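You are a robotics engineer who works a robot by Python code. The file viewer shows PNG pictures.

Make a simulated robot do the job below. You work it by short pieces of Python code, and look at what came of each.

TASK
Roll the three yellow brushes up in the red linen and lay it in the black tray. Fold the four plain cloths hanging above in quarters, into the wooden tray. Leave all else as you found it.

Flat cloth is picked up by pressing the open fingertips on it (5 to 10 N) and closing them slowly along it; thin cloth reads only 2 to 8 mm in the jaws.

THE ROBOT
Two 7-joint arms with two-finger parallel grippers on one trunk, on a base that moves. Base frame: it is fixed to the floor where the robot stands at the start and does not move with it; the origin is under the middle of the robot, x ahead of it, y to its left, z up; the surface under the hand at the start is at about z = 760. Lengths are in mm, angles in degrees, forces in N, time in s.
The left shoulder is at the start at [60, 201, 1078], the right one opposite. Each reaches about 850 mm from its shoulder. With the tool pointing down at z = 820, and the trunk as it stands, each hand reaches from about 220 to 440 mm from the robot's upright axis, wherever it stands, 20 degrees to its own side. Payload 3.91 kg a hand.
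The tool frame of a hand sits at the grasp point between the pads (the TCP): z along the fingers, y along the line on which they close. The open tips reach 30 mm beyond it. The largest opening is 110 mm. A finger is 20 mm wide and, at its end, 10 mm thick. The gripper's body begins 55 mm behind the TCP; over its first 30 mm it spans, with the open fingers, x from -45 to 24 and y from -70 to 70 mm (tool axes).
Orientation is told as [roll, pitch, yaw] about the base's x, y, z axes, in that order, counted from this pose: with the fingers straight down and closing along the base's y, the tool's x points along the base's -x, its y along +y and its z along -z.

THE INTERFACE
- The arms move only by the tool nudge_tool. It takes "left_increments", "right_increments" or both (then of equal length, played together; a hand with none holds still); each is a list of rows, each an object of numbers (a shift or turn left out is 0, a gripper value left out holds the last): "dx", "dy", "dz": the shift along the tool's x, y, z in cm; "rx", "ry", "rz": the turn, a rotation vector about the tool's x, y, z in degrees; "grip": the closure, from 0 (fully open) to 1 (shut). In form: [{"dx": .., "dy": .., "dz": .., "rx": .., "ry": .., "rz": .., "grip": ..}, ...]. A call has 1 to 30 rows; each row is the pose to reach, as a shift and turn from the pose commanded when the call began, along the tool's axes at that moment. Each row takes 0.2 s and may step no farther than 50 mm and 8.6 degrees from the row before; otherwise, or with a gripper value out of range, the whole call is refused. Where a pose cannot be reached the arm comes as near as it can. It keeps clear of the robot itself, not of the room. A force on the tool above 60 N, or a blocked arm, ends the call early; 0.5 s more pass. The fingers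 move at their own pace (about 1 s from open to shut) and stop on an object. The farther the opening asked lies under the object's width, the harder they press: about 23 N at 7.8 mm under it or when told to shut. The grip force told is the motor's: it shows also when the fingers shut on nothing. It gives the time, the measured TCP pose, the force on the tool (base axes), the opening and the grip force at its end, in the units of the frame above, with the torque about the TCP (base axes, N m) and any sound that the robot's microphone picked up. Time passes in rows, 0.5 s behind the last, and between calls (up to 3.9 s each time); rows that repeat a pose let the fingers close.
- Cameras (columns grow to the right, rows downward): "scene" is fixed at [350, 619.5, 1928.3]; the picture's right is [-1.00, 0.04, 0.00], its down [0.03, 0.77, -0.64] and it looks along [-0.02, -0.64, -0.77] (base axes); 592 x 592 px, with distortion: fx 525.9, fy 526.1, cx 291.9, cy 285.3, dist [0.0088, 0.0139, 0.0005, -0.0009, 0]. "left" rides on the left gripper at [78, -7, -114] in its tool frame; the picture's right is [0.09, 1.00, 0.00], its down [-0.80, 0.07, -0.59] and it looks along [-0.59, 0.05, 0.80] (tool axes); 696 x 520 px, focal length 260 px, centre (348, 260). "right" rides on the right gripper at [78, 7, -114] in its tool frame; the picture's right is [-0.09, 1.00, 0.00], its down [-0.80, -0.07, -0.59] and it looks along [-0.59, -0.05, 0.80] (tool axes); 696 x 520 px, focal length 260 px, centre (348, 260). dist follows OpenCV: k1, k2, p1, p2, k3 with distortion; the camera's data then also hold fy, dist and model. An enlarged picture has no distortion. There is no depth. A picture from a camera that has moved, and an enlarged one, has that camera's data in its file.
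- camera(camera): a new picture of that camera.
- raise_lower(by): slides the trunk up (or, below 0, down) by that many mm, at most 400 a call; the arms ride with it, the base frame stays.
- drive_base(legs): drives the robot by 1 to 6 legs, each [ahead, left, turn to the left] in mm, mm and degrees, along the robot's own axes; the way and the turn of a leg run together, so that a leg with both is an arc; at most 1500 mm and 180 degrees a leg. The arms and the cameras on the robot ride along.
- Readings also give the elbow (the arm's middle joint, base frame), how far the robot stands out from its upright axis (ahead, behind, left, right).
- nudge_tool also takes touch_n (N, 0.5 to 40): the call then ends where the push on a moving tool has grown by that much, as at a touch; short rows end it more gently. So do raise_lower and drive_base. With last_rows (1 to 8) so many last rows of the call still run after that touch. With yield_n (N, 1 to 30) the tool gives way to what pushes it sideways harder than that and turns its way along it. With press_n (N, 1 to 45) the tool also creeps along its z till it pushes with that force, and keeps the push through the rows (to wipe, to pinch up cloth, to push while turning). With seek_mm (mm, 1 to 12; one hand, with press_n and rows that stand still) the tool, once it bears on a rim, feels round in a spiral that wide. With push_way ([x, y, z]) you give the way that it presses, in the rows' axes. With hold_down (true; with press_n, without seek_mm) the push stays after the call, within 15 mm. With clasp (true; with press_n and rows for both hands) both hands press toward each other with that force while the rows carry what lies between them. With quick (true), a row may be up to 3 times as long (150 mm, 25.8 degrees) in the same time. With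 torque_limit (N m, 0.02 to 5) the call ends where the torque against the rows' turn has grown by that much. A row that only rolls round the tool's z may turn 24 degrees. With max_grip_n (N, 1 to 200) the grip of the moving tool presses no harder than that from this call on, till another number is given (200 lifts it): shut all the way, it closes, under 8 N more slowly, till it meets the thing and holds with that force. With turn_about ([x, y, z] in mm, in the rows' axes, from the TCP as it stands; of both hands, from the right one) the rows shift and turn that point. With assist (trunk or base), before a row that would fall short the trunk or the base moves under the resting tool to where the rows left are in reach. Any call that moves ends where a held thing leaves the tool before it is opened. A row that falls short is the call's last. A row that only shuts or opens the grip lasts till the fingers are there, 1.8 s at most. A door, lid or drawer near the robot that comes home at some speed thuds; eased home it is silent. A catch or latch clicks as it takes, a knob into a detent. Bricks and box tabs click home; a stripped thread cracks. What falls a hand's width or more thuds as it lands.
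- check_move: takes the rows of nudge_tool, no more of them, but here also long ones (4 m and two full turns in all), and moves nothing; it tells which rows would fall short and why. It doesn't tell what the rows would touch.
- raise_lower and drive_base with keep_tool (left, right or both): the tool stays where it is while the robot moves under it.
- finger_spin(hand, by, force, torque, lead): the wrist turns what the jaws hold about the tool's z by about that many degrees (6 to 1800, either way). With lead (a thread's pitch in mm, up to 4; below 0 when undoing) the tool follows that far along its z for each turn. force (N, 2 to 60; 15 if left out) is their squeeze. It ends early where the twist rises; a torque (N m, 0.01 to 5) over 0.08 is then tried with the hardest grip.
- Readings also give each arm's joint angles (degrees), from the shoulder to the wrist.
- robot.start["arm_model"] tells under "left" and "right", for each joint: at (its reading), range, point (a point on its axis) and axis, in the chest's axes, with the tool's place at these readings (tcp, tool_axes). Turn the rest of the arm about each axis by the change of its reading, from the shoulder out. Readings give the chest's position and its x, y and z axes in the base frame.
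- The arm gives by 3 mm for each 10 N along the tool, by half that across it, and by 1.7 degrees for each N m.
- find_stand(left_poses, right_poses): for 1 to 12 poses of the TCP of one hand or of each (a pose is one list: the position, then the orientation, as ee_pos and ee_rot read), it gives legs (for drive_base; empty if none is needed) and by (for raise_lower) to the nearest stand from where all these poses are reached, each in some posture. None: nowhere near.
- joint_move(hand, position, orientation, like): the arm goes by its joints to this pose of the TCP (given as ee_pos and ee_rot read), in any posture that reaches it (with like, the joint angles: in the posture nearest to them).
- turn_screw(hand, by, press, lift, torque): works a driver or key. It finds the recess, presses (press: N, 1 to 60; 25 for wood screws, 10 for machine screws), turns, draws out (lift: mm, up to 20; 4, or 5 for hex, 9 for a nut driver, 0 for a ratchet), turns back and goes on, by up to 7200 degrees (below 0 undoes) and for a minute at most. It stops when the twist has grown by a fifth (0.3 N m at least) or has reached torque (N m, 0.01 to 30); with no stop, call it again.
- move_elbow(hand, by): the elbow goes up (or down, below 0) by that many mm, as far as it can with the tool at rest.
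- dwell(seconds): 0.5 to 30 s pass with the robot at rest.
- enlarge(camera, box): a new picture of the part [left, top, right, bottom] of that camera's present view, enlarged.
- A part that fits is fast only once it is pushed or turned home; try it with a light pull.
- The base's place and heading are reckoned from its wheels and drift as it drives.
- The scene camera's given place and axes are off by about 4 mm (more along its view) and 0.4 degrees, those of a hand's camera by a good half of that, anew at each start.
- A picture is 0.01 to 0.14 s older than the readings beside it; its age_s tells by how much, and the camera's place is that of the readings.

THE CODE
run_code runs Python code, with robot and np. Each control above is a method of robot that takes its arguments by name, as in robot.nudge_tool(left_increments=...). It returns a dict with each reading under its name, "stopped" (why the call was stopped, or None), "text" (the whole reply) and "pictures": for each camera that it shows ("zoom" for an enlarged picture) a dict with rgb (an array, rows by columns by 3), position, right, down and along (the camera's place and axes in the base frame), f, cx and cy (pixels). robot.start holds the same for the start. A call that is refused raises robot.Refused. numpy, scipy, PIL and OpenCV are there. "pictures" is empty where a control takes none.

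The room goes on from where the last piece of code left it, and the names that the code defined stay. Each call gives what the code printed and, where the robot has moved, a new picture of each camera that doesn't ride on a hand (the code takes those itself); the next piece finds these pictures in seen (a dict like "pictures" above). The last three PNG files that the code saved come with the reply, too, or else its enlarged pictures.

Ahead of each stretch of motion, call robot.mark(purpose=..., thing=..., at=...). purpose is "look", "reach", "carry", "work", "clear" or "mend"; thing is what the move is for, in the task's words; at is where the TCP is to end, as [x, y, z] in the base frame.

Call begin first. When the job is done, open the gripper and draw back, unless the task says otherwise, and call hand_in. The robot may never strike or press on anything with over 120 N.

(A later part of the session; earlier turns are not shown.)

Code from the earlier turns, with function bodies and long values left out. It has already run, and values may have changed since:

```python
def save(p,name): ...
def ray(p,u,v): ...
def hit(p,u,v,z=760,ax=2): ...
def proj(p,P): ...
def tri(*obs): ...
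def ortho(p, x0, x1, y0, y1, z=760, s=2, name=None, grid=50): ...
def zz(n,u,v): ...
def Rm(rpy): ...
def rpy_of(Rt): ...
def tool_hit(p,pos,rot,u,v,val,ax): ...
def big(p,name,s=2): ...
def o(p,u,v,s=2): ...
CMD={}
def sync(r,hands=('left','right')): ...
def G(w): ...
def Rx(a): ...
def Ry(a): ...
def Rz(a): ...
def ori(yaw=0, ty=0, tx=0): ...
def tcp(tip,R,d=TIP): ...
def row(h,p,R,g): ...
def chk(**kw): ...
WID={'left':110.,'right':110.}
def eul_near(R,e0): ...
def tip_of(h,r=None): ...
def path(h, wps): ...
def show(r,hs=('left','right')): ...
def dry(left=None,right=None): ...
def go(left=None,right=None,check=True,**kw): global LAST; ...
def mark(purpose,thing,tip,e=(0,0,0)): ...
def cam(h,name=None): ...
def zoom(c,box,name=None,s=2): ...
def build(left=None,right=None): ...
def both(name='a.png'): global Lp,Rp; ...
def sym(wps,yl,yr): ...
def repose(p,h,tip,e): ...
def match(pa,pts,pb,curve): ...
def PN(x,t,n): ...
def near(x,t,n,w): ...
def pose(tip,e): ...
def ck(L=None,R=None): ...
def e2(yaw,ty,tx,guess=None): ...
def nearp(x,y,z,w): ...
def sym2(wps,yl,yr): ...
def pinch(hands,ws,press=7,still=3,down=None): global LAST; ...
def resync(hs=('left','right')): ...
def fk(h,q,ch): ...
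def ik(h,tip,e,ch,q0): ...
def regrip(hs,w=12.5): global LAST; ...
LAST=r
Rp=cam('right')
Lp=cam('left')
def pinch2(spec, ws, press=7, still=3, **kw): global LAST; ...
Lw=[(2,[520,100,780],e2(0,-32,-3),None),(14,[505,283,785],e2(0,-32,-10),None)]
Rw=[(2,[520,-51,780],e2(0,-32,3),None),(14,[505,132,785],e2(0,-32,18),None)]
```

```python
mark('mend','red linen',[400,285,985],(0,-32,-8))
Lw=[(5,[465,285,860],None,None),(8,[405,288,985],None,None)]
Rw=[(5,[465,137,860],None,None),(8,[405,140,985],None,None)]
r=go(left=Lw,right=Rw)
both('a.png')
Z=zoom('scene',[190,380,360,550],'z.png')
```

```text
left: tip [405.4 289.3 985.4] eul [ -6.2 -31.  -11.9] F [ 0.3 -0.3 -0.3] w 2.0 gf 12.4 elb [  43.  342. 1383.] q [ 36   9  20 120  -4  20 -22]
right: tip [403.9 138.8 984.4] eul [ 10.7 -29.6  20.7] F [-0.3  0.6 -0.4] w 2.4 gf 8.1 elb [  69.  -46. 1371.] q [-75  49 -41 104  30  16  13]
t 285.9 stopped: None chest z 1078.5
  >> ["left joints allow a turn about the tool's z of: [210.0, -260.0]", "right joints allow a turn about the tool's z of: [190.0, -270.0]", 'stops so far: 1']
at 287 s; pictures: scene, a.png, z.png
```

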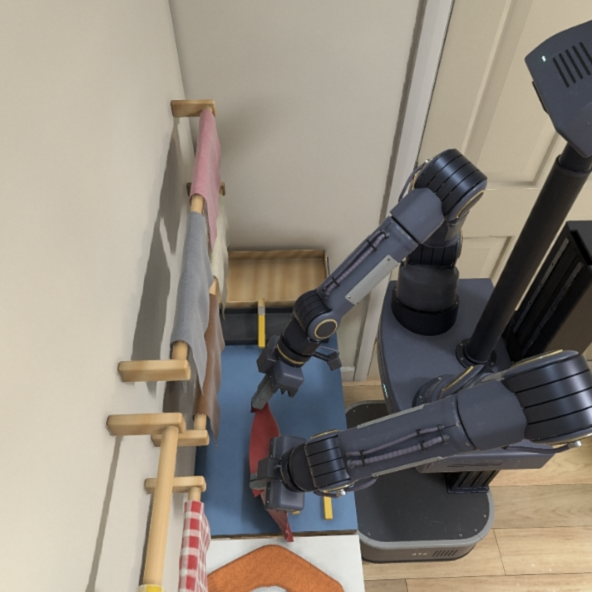

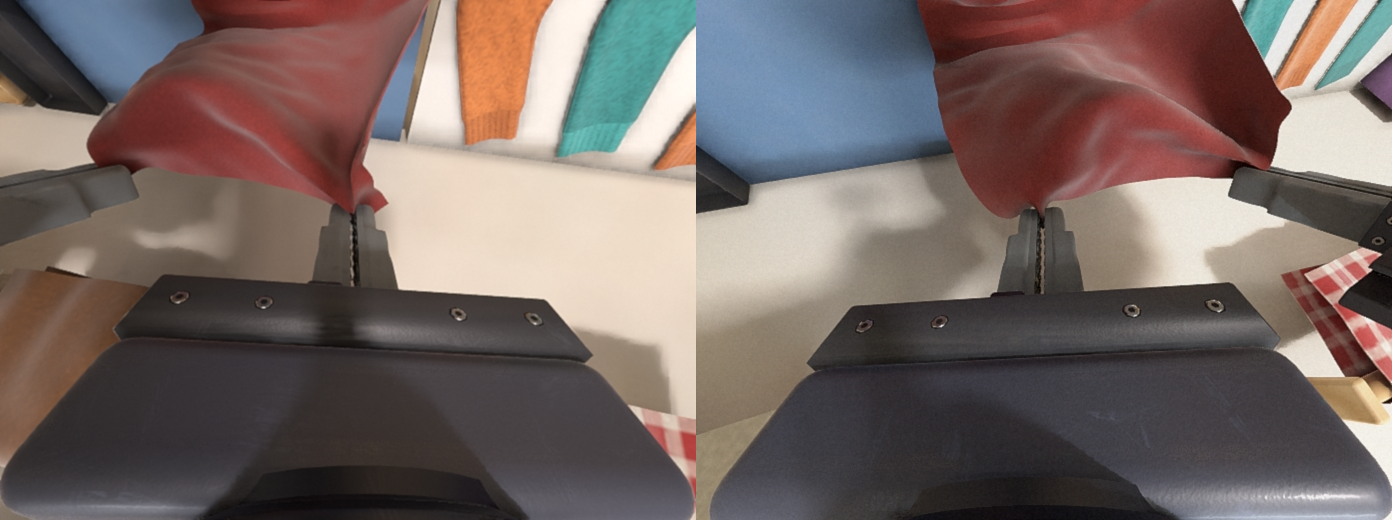

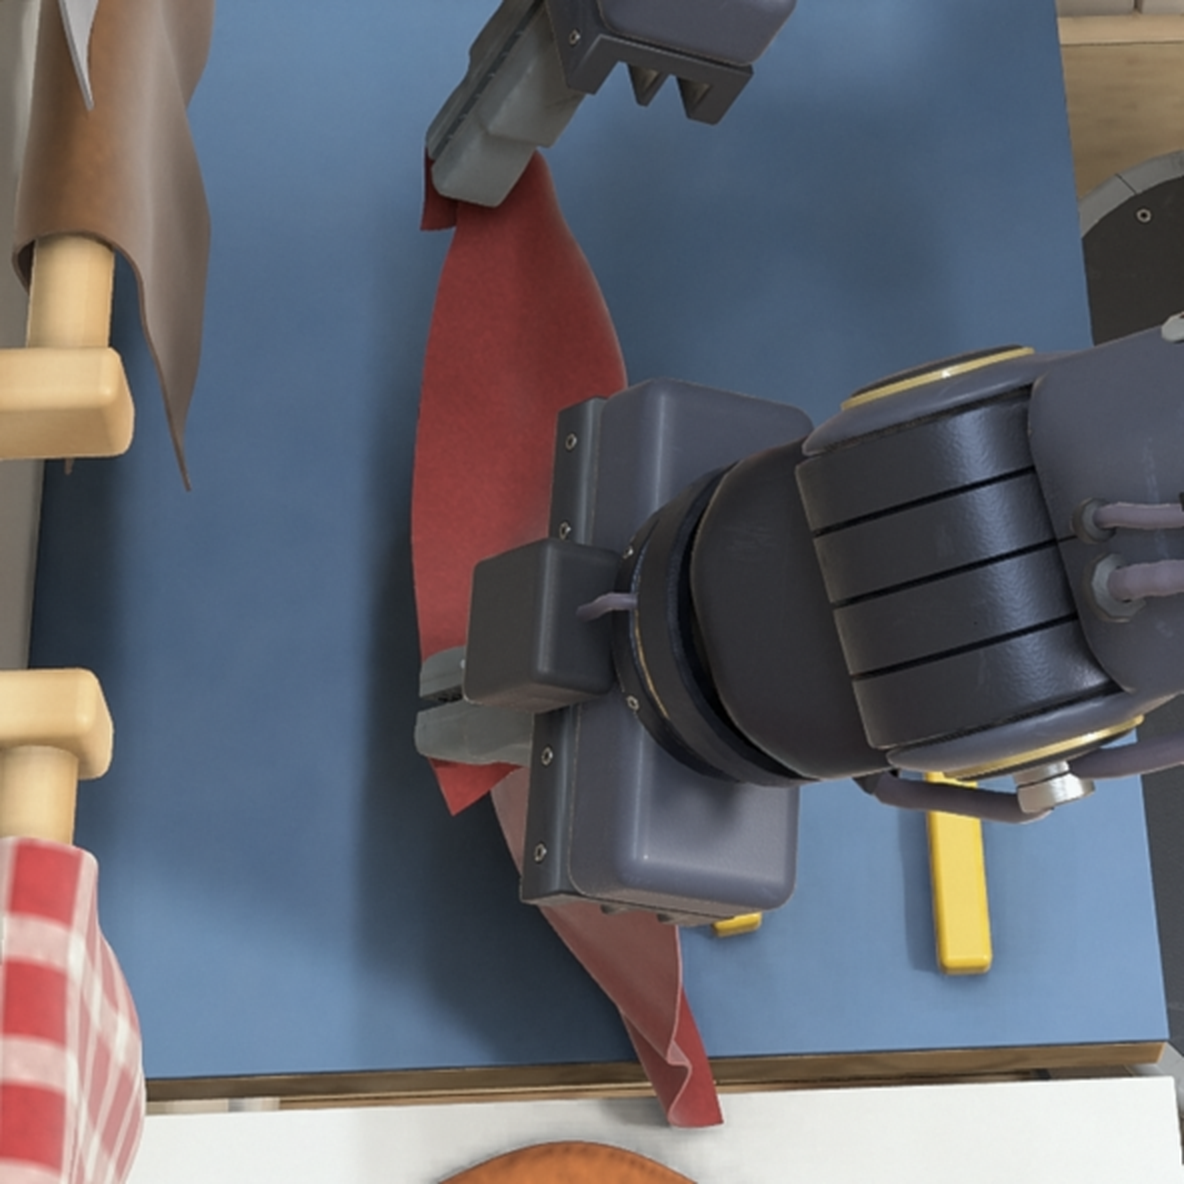

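```python
mark('mend','red linen',[395,270,1075],(0,-32,-8))
Lw=[(6,[398,280,1075],None,None)]
Rw=[(6,[398,126,1075],None,None)]
r=go(left=Lw,right=Rw)
both('a.png')
Z=zoom('scene',[190,330,410,550],'z.png')
```

```text
left: tip [ 397.7  281.5 1075.6] eul [ -6.2 -31.  -11.9] F [ 0.2 -0.4 -0.3] w 2.0 gf 12.8 elb [ -10.  308. 1399.] q [ 33  -2  22 114  -1  37 -18]
right: tip [ 396.7  124.8 1075.5] eul [ 10.8 -29.6  20.8] F [-0.1  0.6 -0.1] w 2.4 gf 7.9 elb [  23.  -76. 1391.] q [-85  42 -54  99  25  31  16]
t 288.4 stopped: None chest z 1078.5
  >> ["left joints allow a turn about the tool's z of: [150.0, -190.0]", "right joints allow a turn about the tool's z of: [50.0, -250.0]", 'stops so far: 1']
at 290 s; pictures: scene, a.png, z.png
```

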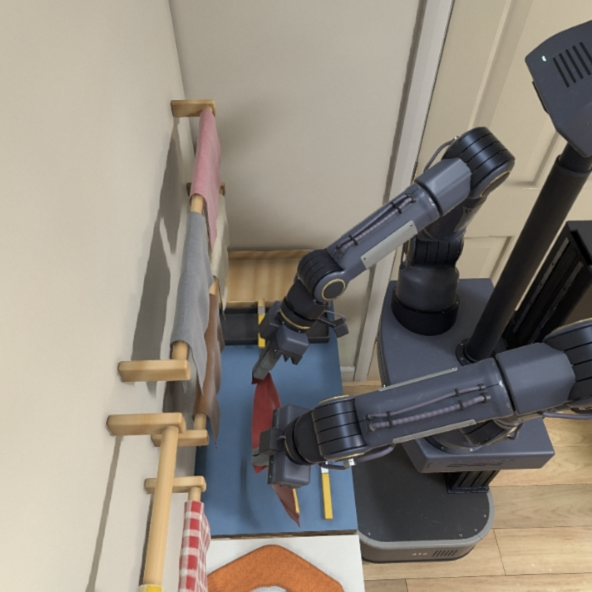

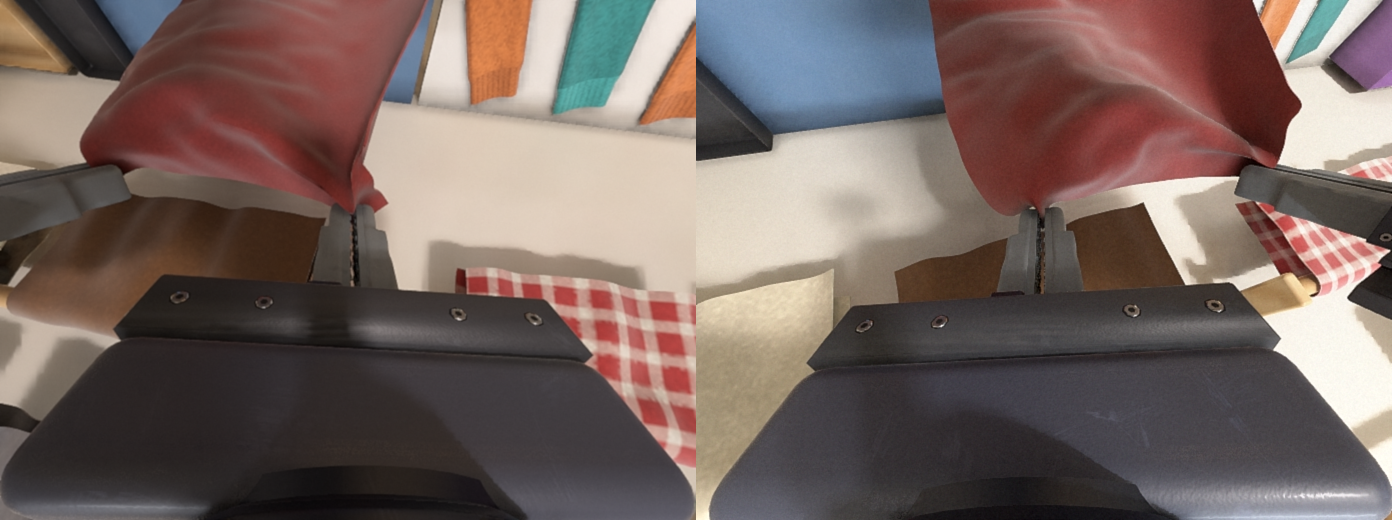

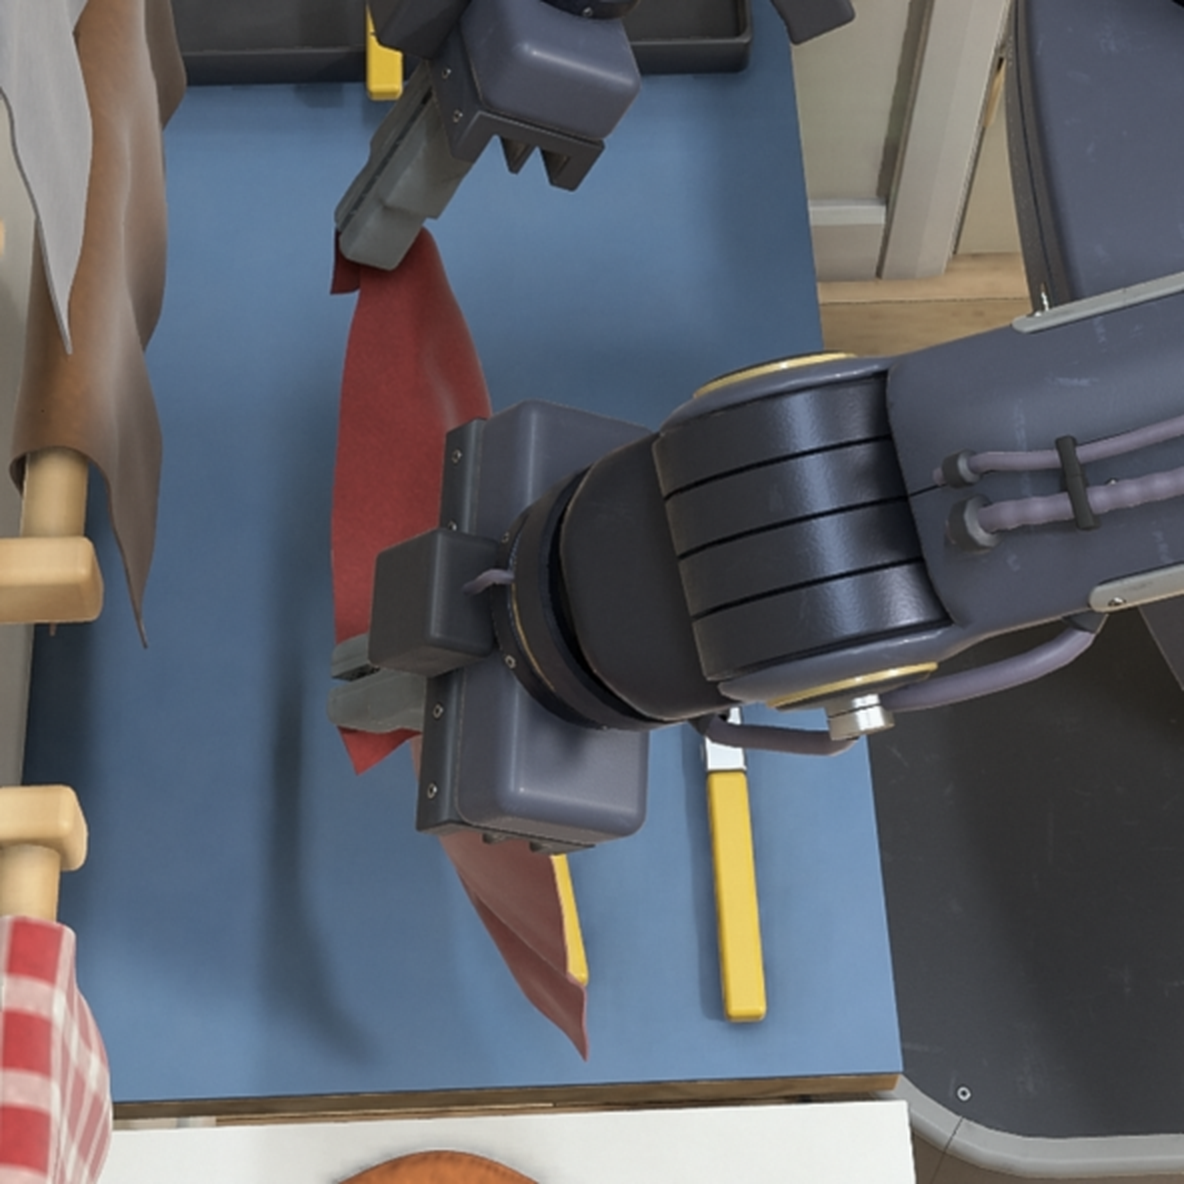

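```python
mark('mend','red linen',[262,86,1070],(0,-8,-8))
Lw=[(12,[255,86,1072],e2(0,-8,-10),None)]
Rw=[(12,[255,-70,1072],e2(0,-8,10),None)]
if dry(left=Lw,right=Rw): r=go(left=Lw,right=Rw)
both('a.png')
Z=zoom('scene',[190,310,410,530],'z.png')
```

```text
check: every row is in reach
left: tip [ 254.7   86.8 1074.4] eul [ -1.3  -7.7 -10.2] F [ 0.1 -0.1 -0.1] w 2.0 gf 12.9 elb [ -12.  311. 1398.] q [ 18  -2  50 120 -12  60  36]
right: tip [ 253.4  -72.  1070.3] eul [ 1.4 -8.1 10.5] F [-0.1  0.3  0. ] w 2.4 gf 8.0 elb [ -36. -254. 1411.] q [-120   13  -93  121    1   57   25]
t 292.8 stopped: None chest z 1078.6
  >> ["left joints allow a turn about the tool's z of: [200.0, -180.0]", "right joints allow a turn about the tool's z of: [90.0, -210.0]", 'stops so far: 1']
at 294 s; pictures: scene, a.png, z.png
```

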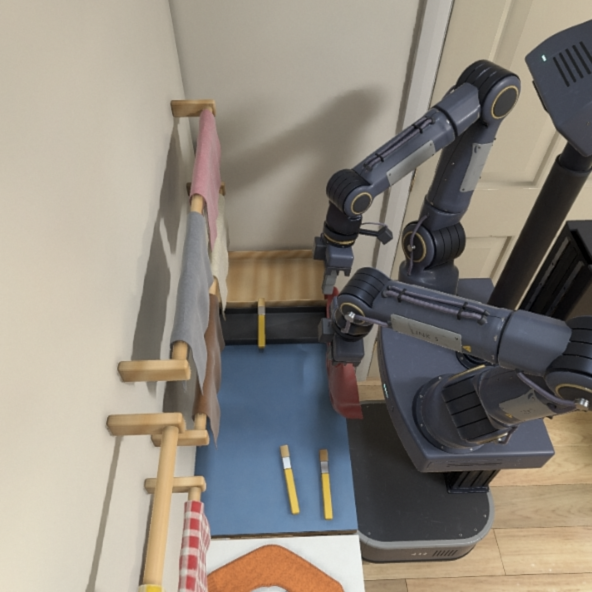

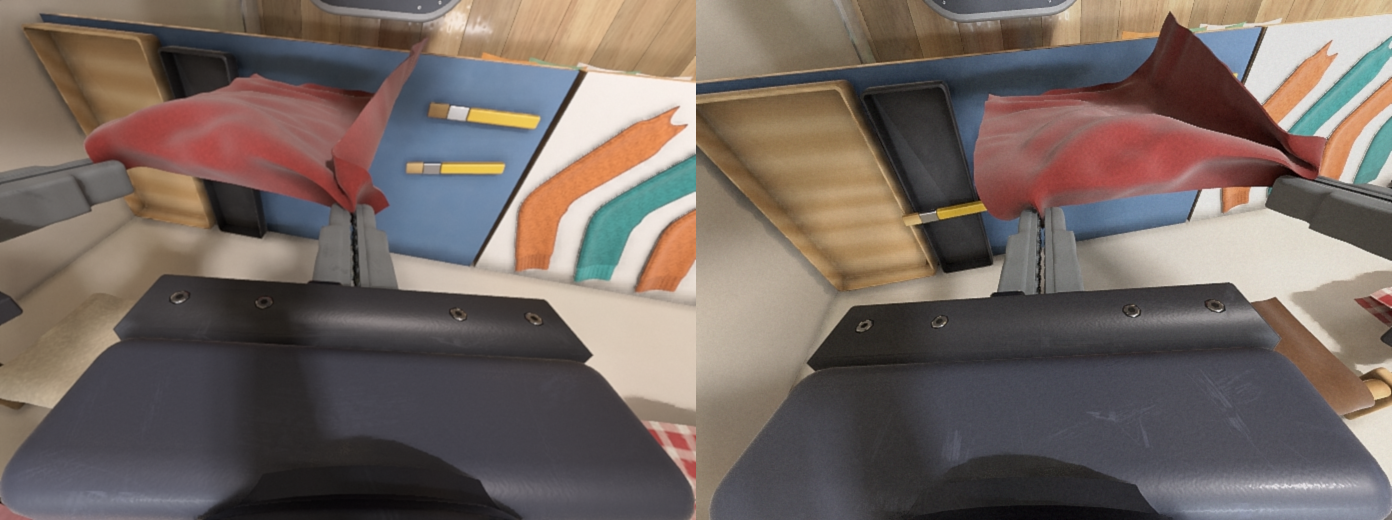

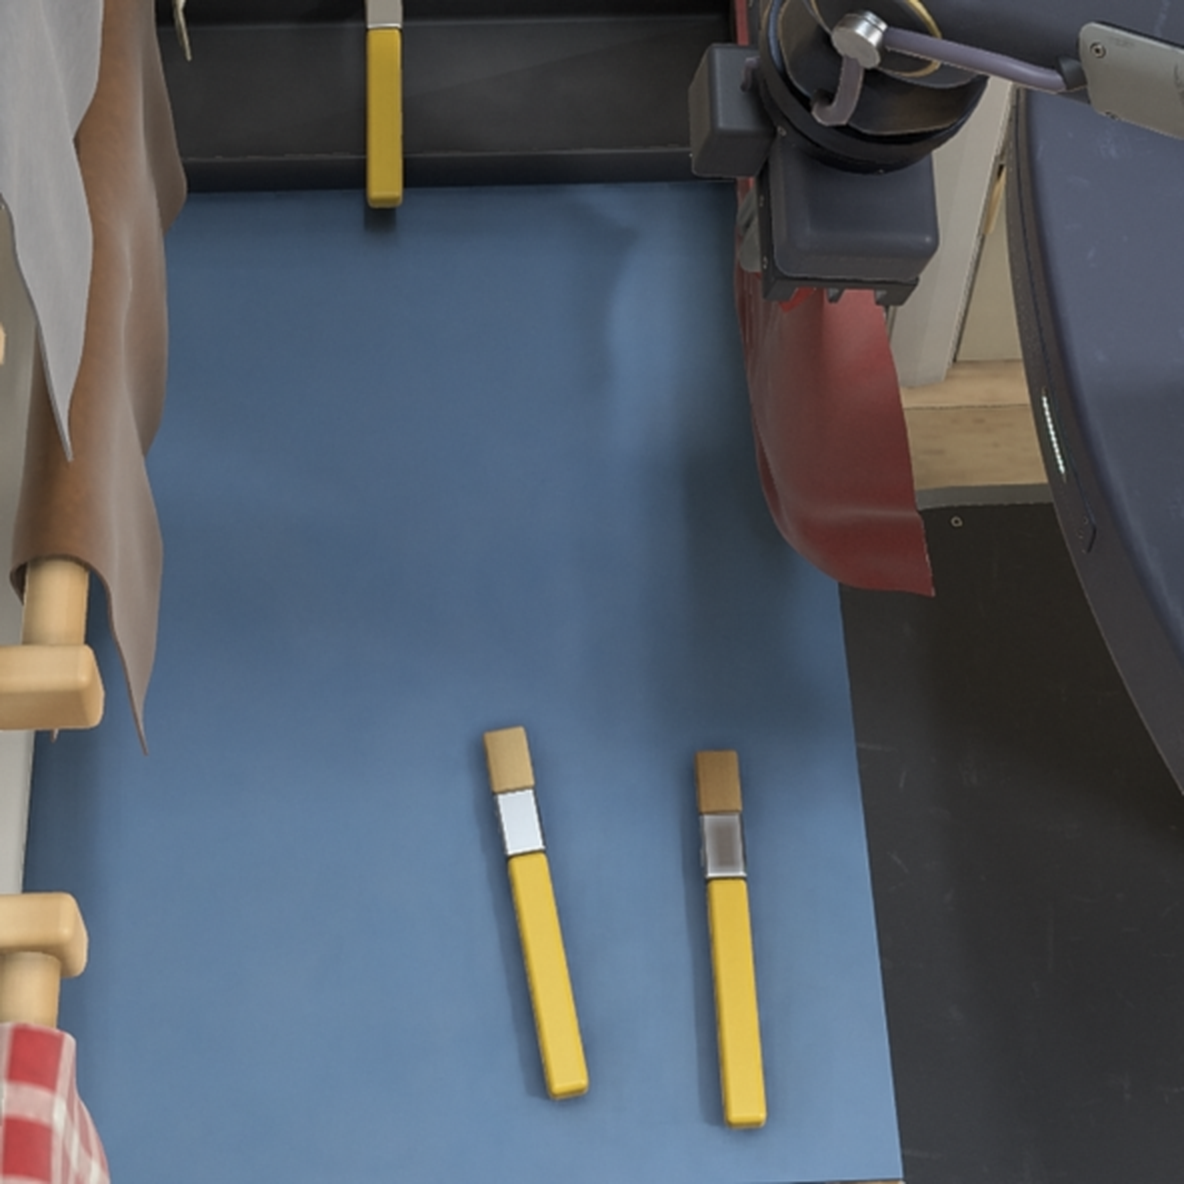

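```python
mark('mend','red linen',[490,86,775],(0,-32,-6))
wp=[(3,(198,1055),4,10),(3,(200,1005),4,10),(6,(295,945),-14,10),(7,(400,860),-28,8),(7,(490,778),-32,6)]
Lw=[(n,[p[0],86,p[1]],e2(0,t,-l),None) for n,p,t,l in wp]
Rw=[(n,[p[0],-70,p[1]],e2(0,t,l),None) for n,p,t,l in wp]
if dry(left=Lw,right=Rw): r=go(left=Lw,right=Rw)
both('a.png')
Z=zoom('scene',[190,310,410,530],'z.png')
```

```text
check: every row is in reach
left: tip [489.7  85.9 779.3] eul [ -3.7 -31.5  -7.2] F [-0.1 -0.2  0. ] w 2.0 gf 12.5 elb [ 293.  288. 1226.] q [   6   60   18  107 -127   32  115]
right: tip [488.7 -71.4 777.6] eul [  3.7 -32.1   7.1] F [-0.2  0.3  0. ] w 2.4 gf 8.1 elb [ 273. -143. 1272.] q [-24  62 -17 107  22 -16 -10]
t 299.9 stopped: None chest z 1078.6
  >> ["left joints allow a turn about the tool's z of: [340.0, -120.0]", "right joints allow a turn about the tool's z of: [300.0, -300.0]", 'stops so far: 1']
at 300 s; pictures: scene, a.png, z.png
```

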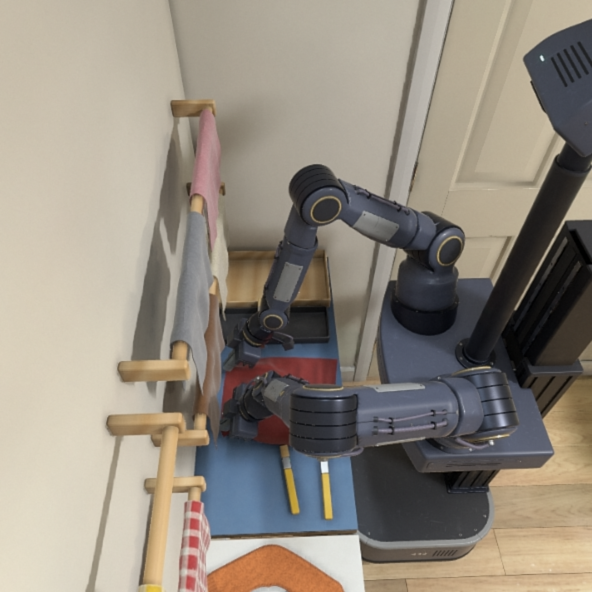

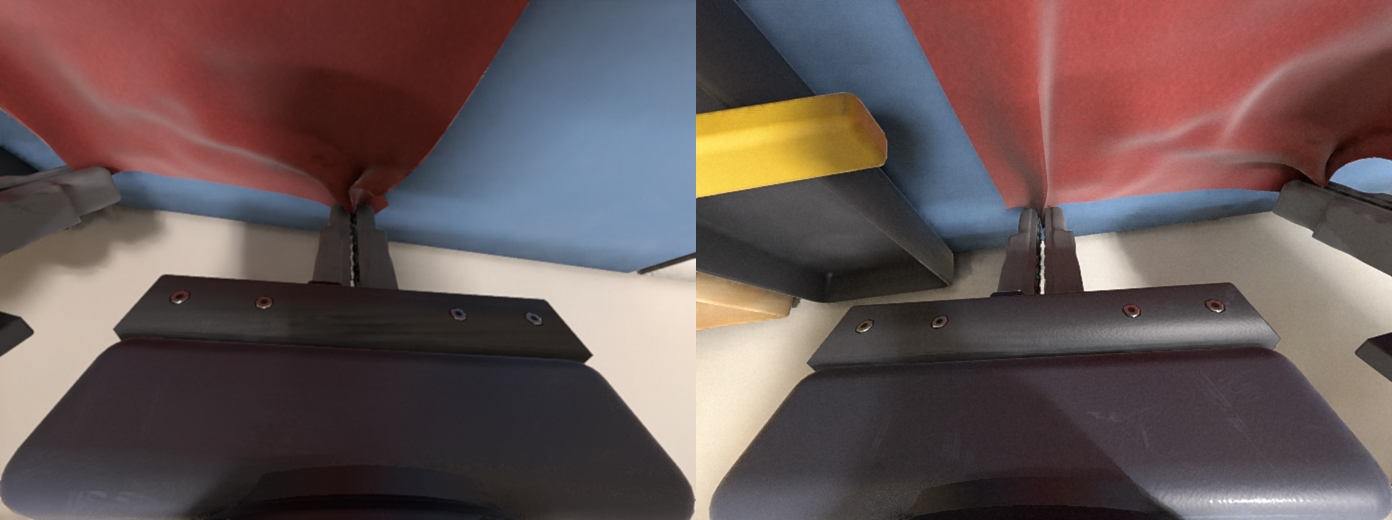

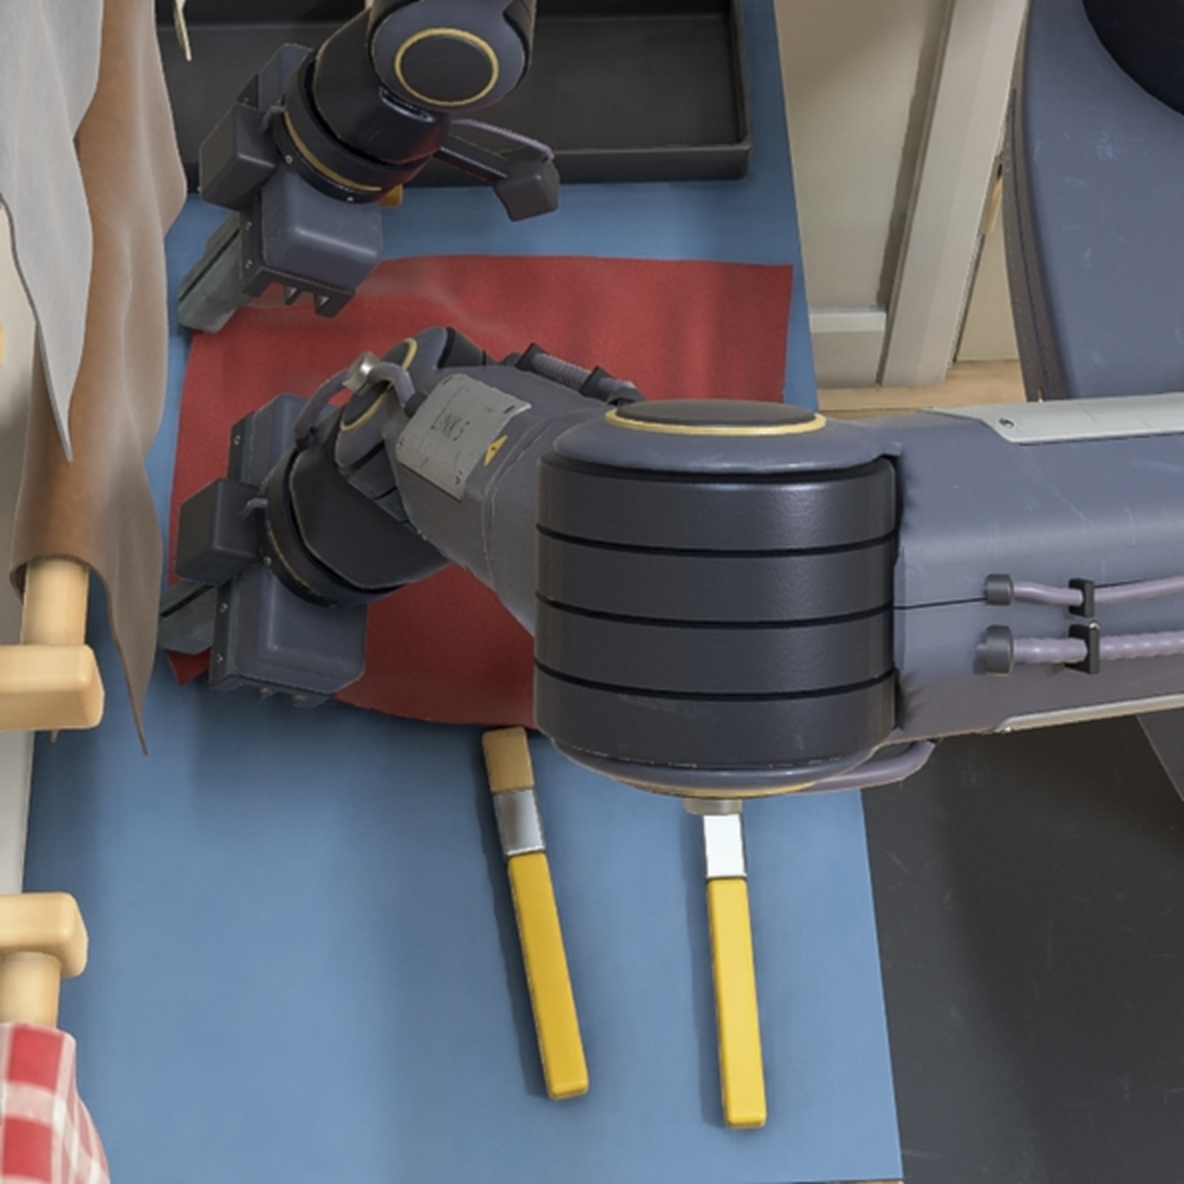

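```python
A0,A1=hit(*o(Z,505,730),z=772),hit(*o(Z,567,1088),z=772); B0,B1=hit(*o(Z,717,753),z=772),hit(*o(Z,745,1118),z=772); print(A0,A1,B0,B1)
Ac=(A0+A1)/2; ywA=-90+np.degrees(np.arctan2((A0-A1)[0],-(A0-A1)[1])); print(Ac,ywA)
mark('mend','yellow brush',[Ac[0],Ac[1],815],(ywA,0,-6))
Lw=[(2,[493,87,769],None,None),(2,[493,97,769],None,24),(2,[485,100,795],None,None),(12,[Ac[0],Ac[1]+3,820],(ywA,0,-6),30)]
Rw=[(2,[493,-71,769],None,None),(2,[493,-80,769],None,24),(2,[485,-78,805],None,None),(5,[440,-120,870],(40,-15,4),30),(7,[400,-205,845],(90,0,0),None)]
if dry(left=Lw,right=Rw): r=go(left=Lw,right=Rw)
both('a.png')
Z=zoom('scene',[190,310,410,530],'z.png')
```

```text
[350.1 132.9 772. ] [329.9 279.1 772. ] [261.  146.3 772. ] [261.2 292.8 772. ]
[340. 206. 772.] -82.11870756984099
check: every row is in reach
left: tip [340.  209.1 821.7] eul [-82.    0.2  -6.4] F [0.2 0.1 0.1] w 30.3 gf 0.1 elb [ 193.  384. 1288.] q [ 28  40  26 117 -55  38 -42]
right: tip [ 399.5 -205.3  843.3] eul [89.9 -0.2  0.2] F [-0.2  0.3 -0.1] w 31.3 gf 0.0 elb [ 220. -243. 1334.] q [-13  42 -18 105 -14  35 -78]
t 306.3 stopped: None chest z 1079.0
  >> ["left joints allow a turn about the tool's z of: [140.0, -320.0]", "right joints allow a turn about the tool's z of: [310.0, -130.0]", 'stops so far: 1']
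at 306 s; pictures: scene, a.png, z.png
```

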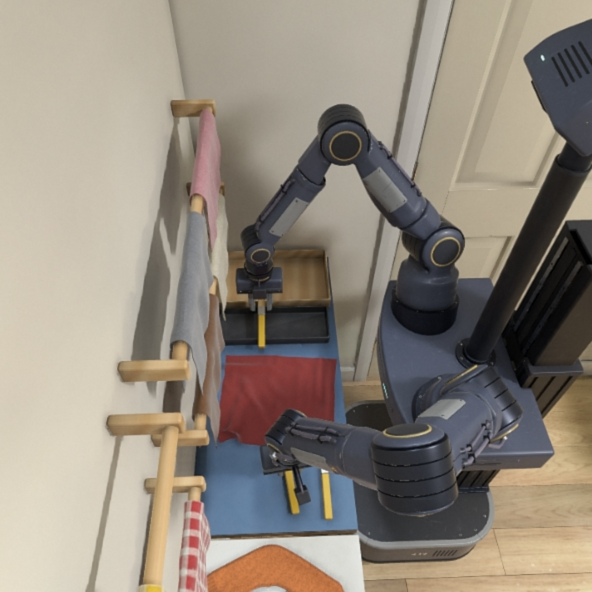

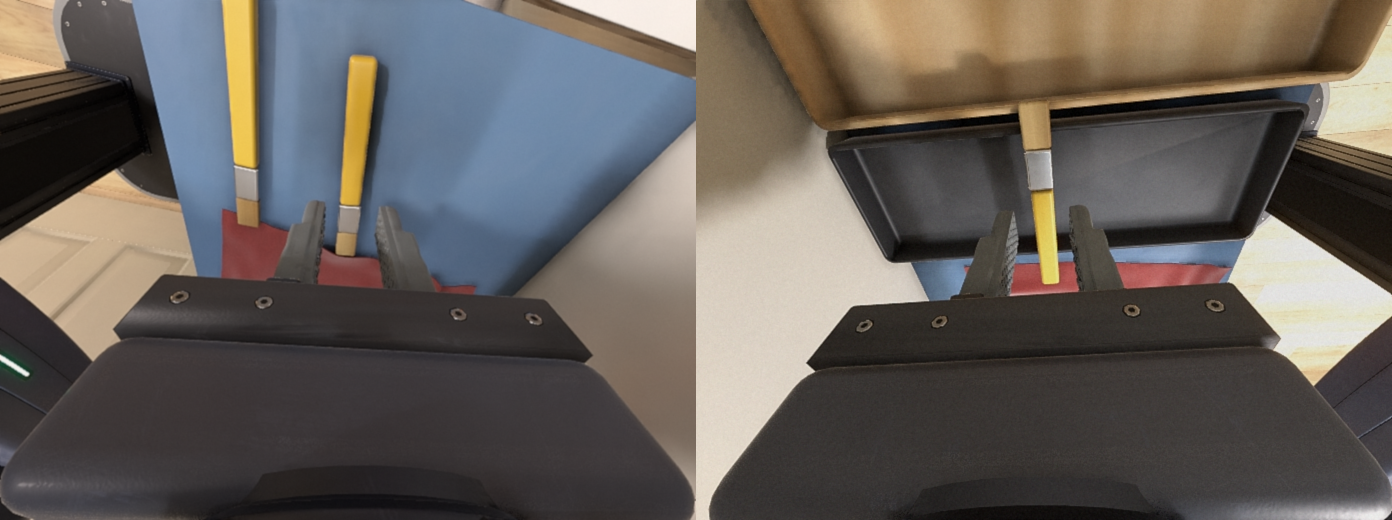

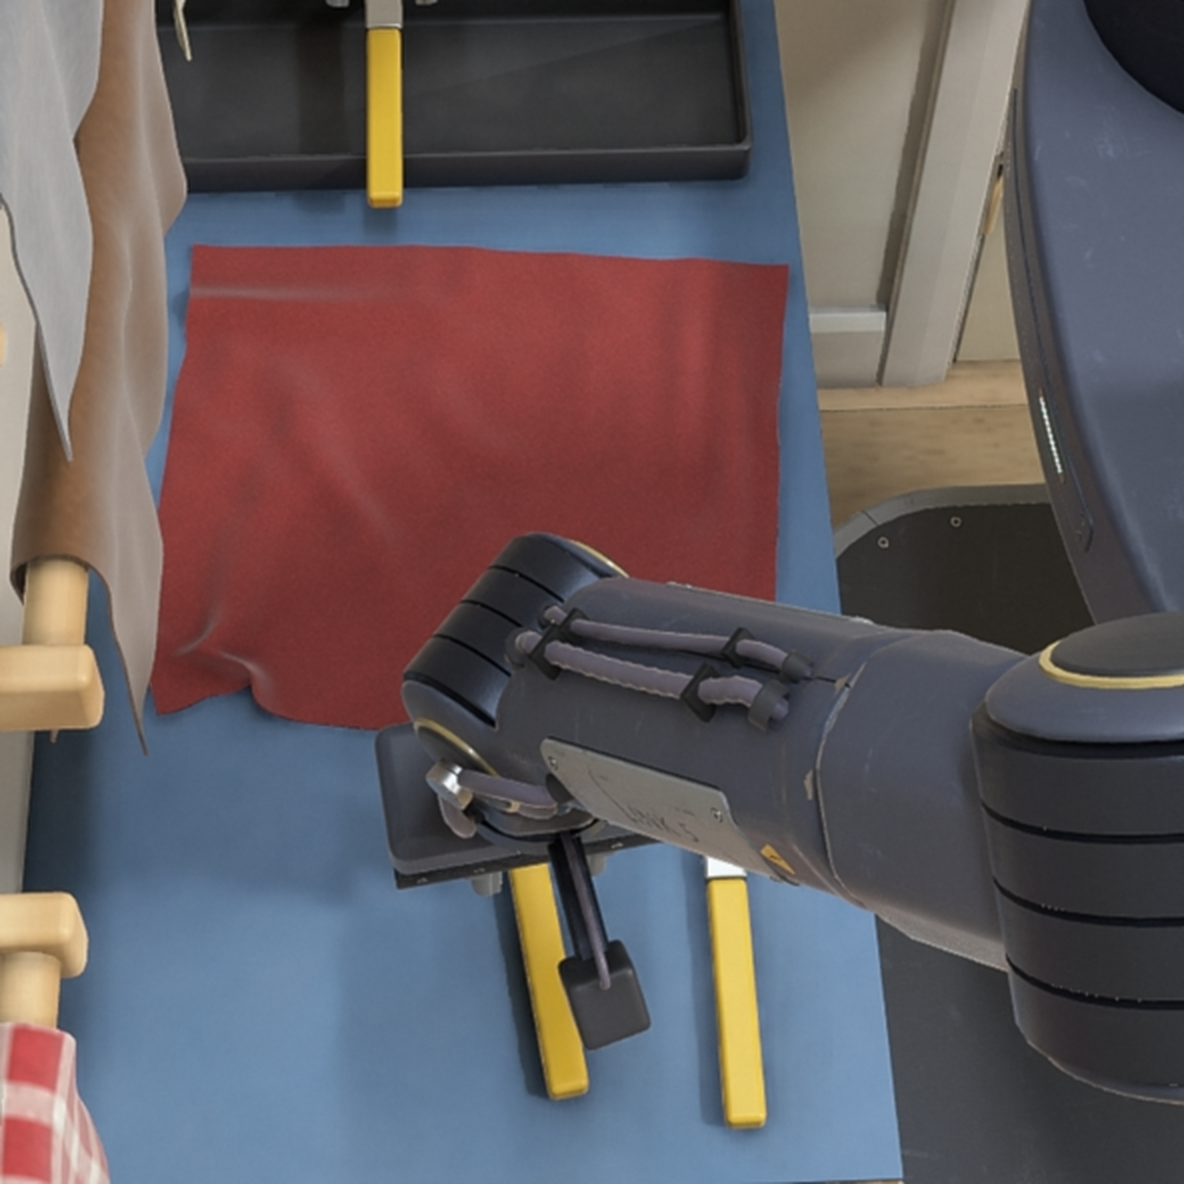

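```python
print('corners',hit(*o(Z,192,245),z=761),hit(*o(Z,788,266),z=761),hit(*o(Z,157,714),z=761),hit(Lp,222,210,z=761),'near mid',hit(*o(Z,776,595),z=761))
print('A',hit(Lp,363,58,z=772.5),hit(Lp,350,205,z=772.5),hit(Lp,345,255,z=772.5))
print('B',hit(Lp,239,3,z=772.5),hit(Lp,246,167,z=772.5),hit(Lp,249,225,z=772.5))
print('C',hit(Rp,1034-696,103,z=803),hit(Rp,1040-696,190,z=801),hit(Rp,1050-696,282,z=796), tri((Rp,1040-696,190),o(Z,385,28)),tri((Rp,1050-696,281),o(Z,385,197)))
```

```text
corners [ 494.4 -120.3  761. ] [207.9 -97.8 761. ] [499.3 115.6 761. ] [236.8 154.3 761. ] near mid [228.7  70.8 761. ]
A [329.6 285.7 772.5] [343.9 192.8 772.5] [351.5 139.3 772.5]
B [262.6 292.9 772.5] [262.8 205.4 772.5] [263.4 152.7 772.5]
C [ 400.9 -266.2  803. ] [ 402.8 -210.7  801. ] [ 402.5 -115.4  796. ] (array([ 400.8, -213. ,  806.9]), [1.6, 1.6]) (array([ 400.9, -119.5,  799.1]), [1.3, 1.3])
at 306 s; pictures: none, as the robot has not moved
```

```python
M=np.array([222.5,28,0]); ph=np.radians(-5.5); U=np.array([np.cos(ph),np.sin(ph),0]); V=np.array([-np.sin(ph),np.cos(ph),0])
slots=[M+U*s for s in (78,97.5,117)]
mark('mend','yellow brush',[339.5,212,766],(-81.3,0,0))
r=go(left=[(2,[339.7,212,790],(-81.3,0,-1),28),(3,[339.7,212,765],(-81.3,0,0),None),(1,None,None,0)],right=[(2,[401,-193,820],None,28),(3,[401,-193,794.5],None,None),(1,None,None,0)])
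assert 13<r['left_width']<18 and 13<r['right_width']<18
s=slots[1]
mark('carry','yellow brush',[s[0],s[1],767],(84.5,0,3.5))
r=go(right=[(2,[400,-190,822],None,None),(8,[s[0],s[1]-4,800],(84.5,0,3.5),None),(4,[s[0],s[1],769],None,None)],left=[(3,[342,225,800],None,None),(11,[345,250,815],(-95.5,0,0),None)])
both('a.png')
```

```text
left: tip [338.7 211.9 766.9] eul [-81.4   0.3  -0.2] F [-0.2 -0.7  2.2] w 15.0 gf 22.7 elb [ 240.  353. 1264.] q [ 19  48  15 116 -68  33 -26]
right: tip [ 399.8 -192.7  793. ] eul [90.  -0.1  0.2] F [-0.2  0.   0. ] w 15.0 gf 23.3 elb [ 253. -229. 1304.] q [-12  50 -17 104 -15  28 -76]
t 308.8 stopped: None chest z 1079.0
  >> ["left joints allow a turn about the tool's z of: [150.0, -320.0]", "right joints allow a turn about the tool's z of: [310.0, -130.0]", 'stops so far: 1']
left: tip [344.2 250.7 815.7] eul [-95.2   0.2  -0.2] F [ 0.1  0.2 -0.1] w 15.0 gf 23.3 elb [ 190.  388. 1287.] q [ 29  40  24 116 -61  41 -54]
right: tip [319.6  18.4 768.4] eul [84.6 -0.3  3.6] F [-0.3  0.  -0.1] w 15.0 gf 23.0 elb [ 229.  -75. 1293.] q [-40  62 -15 108  -2  19 -50]
t 312.7 stopped: None chest z 1078.5
  >> ["left joints allow a turn about the tool's z of: [120.0, -320.0]", "right joints allow a turn about the tool's z of: [280.0, -170.0]", 'stops so far: 1']
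at 313 s; pictures: scene, a.png
```

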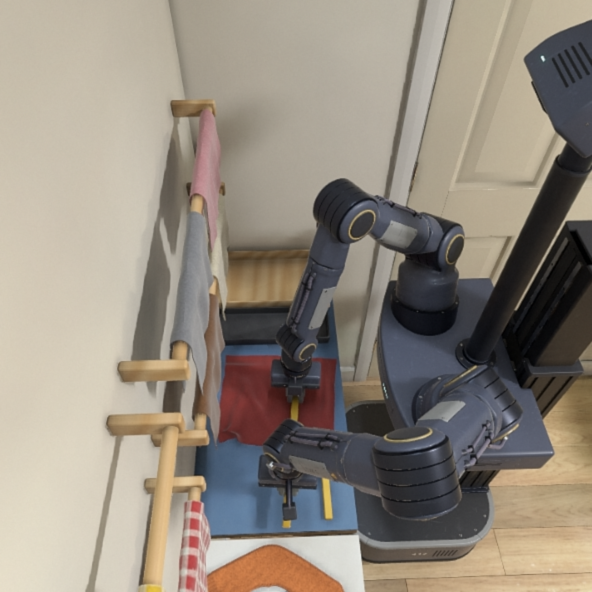

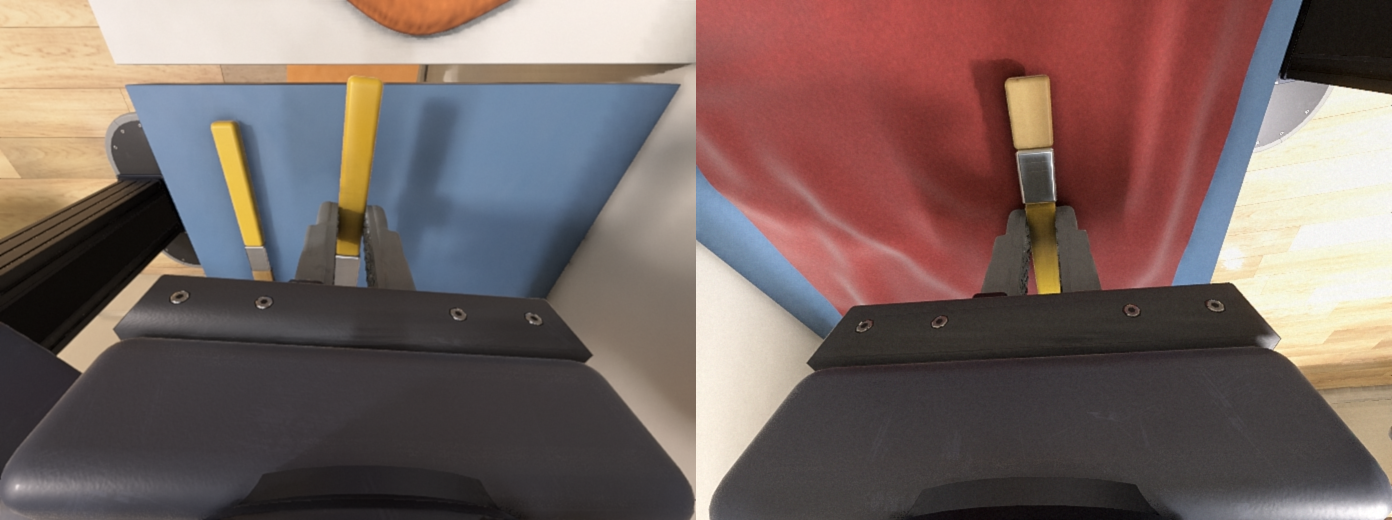

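```python
s=slots[1]; t=slots[2]
mark('carry','yellow brush',[t[0],t[1],785],(-95.5,0,0))
r=go(right=[(2,[s[0],s[1],765.5],None,None),(1,None,None,26),(2,[s[0],s[1]-5,800],None,None),(6,[270,-170,860],(60,-8,4),None),(4,None,None,None)],
     left=[(5,None,None,None),(7,[t[0]+3,t[1]+15,800],None,None),(3,[t[0]+1,t[1],784],None,None)])
Zl=zoom('left',[230,40,490,300],'zl.png')
Z=zoom('scene',[240,340,360,460],'z.png')
```

```text
left: tip [339.   16.7 785.8] eul [-95.2   0.2  -0.2] F [-0.1  0.   0.2] w 15.0 gf 23.0 elb [ 294.  230. 1246.] q [ -6  60  23 107 -64  44 -17]
right: tip [ 268.8 -170.8  858.6] eul [60.  -8.   4.4] F [-0.1 -0.2  0. ] w 25.8 gf 0.1 elb [ 139. -221. 1387.] q [-33  29 -32 138  -7  10 -49]
t 317.0 stopped: None chest z 1078.2
  >> ["left joints allow a turn about the tool's z of: [160.0, -290.0]", "right joints allow a turn about the tool's z of: [300.0, -180.0]", 'stops so far: 1']
at 317 s; pictures: scene, zl.png, z.png
```

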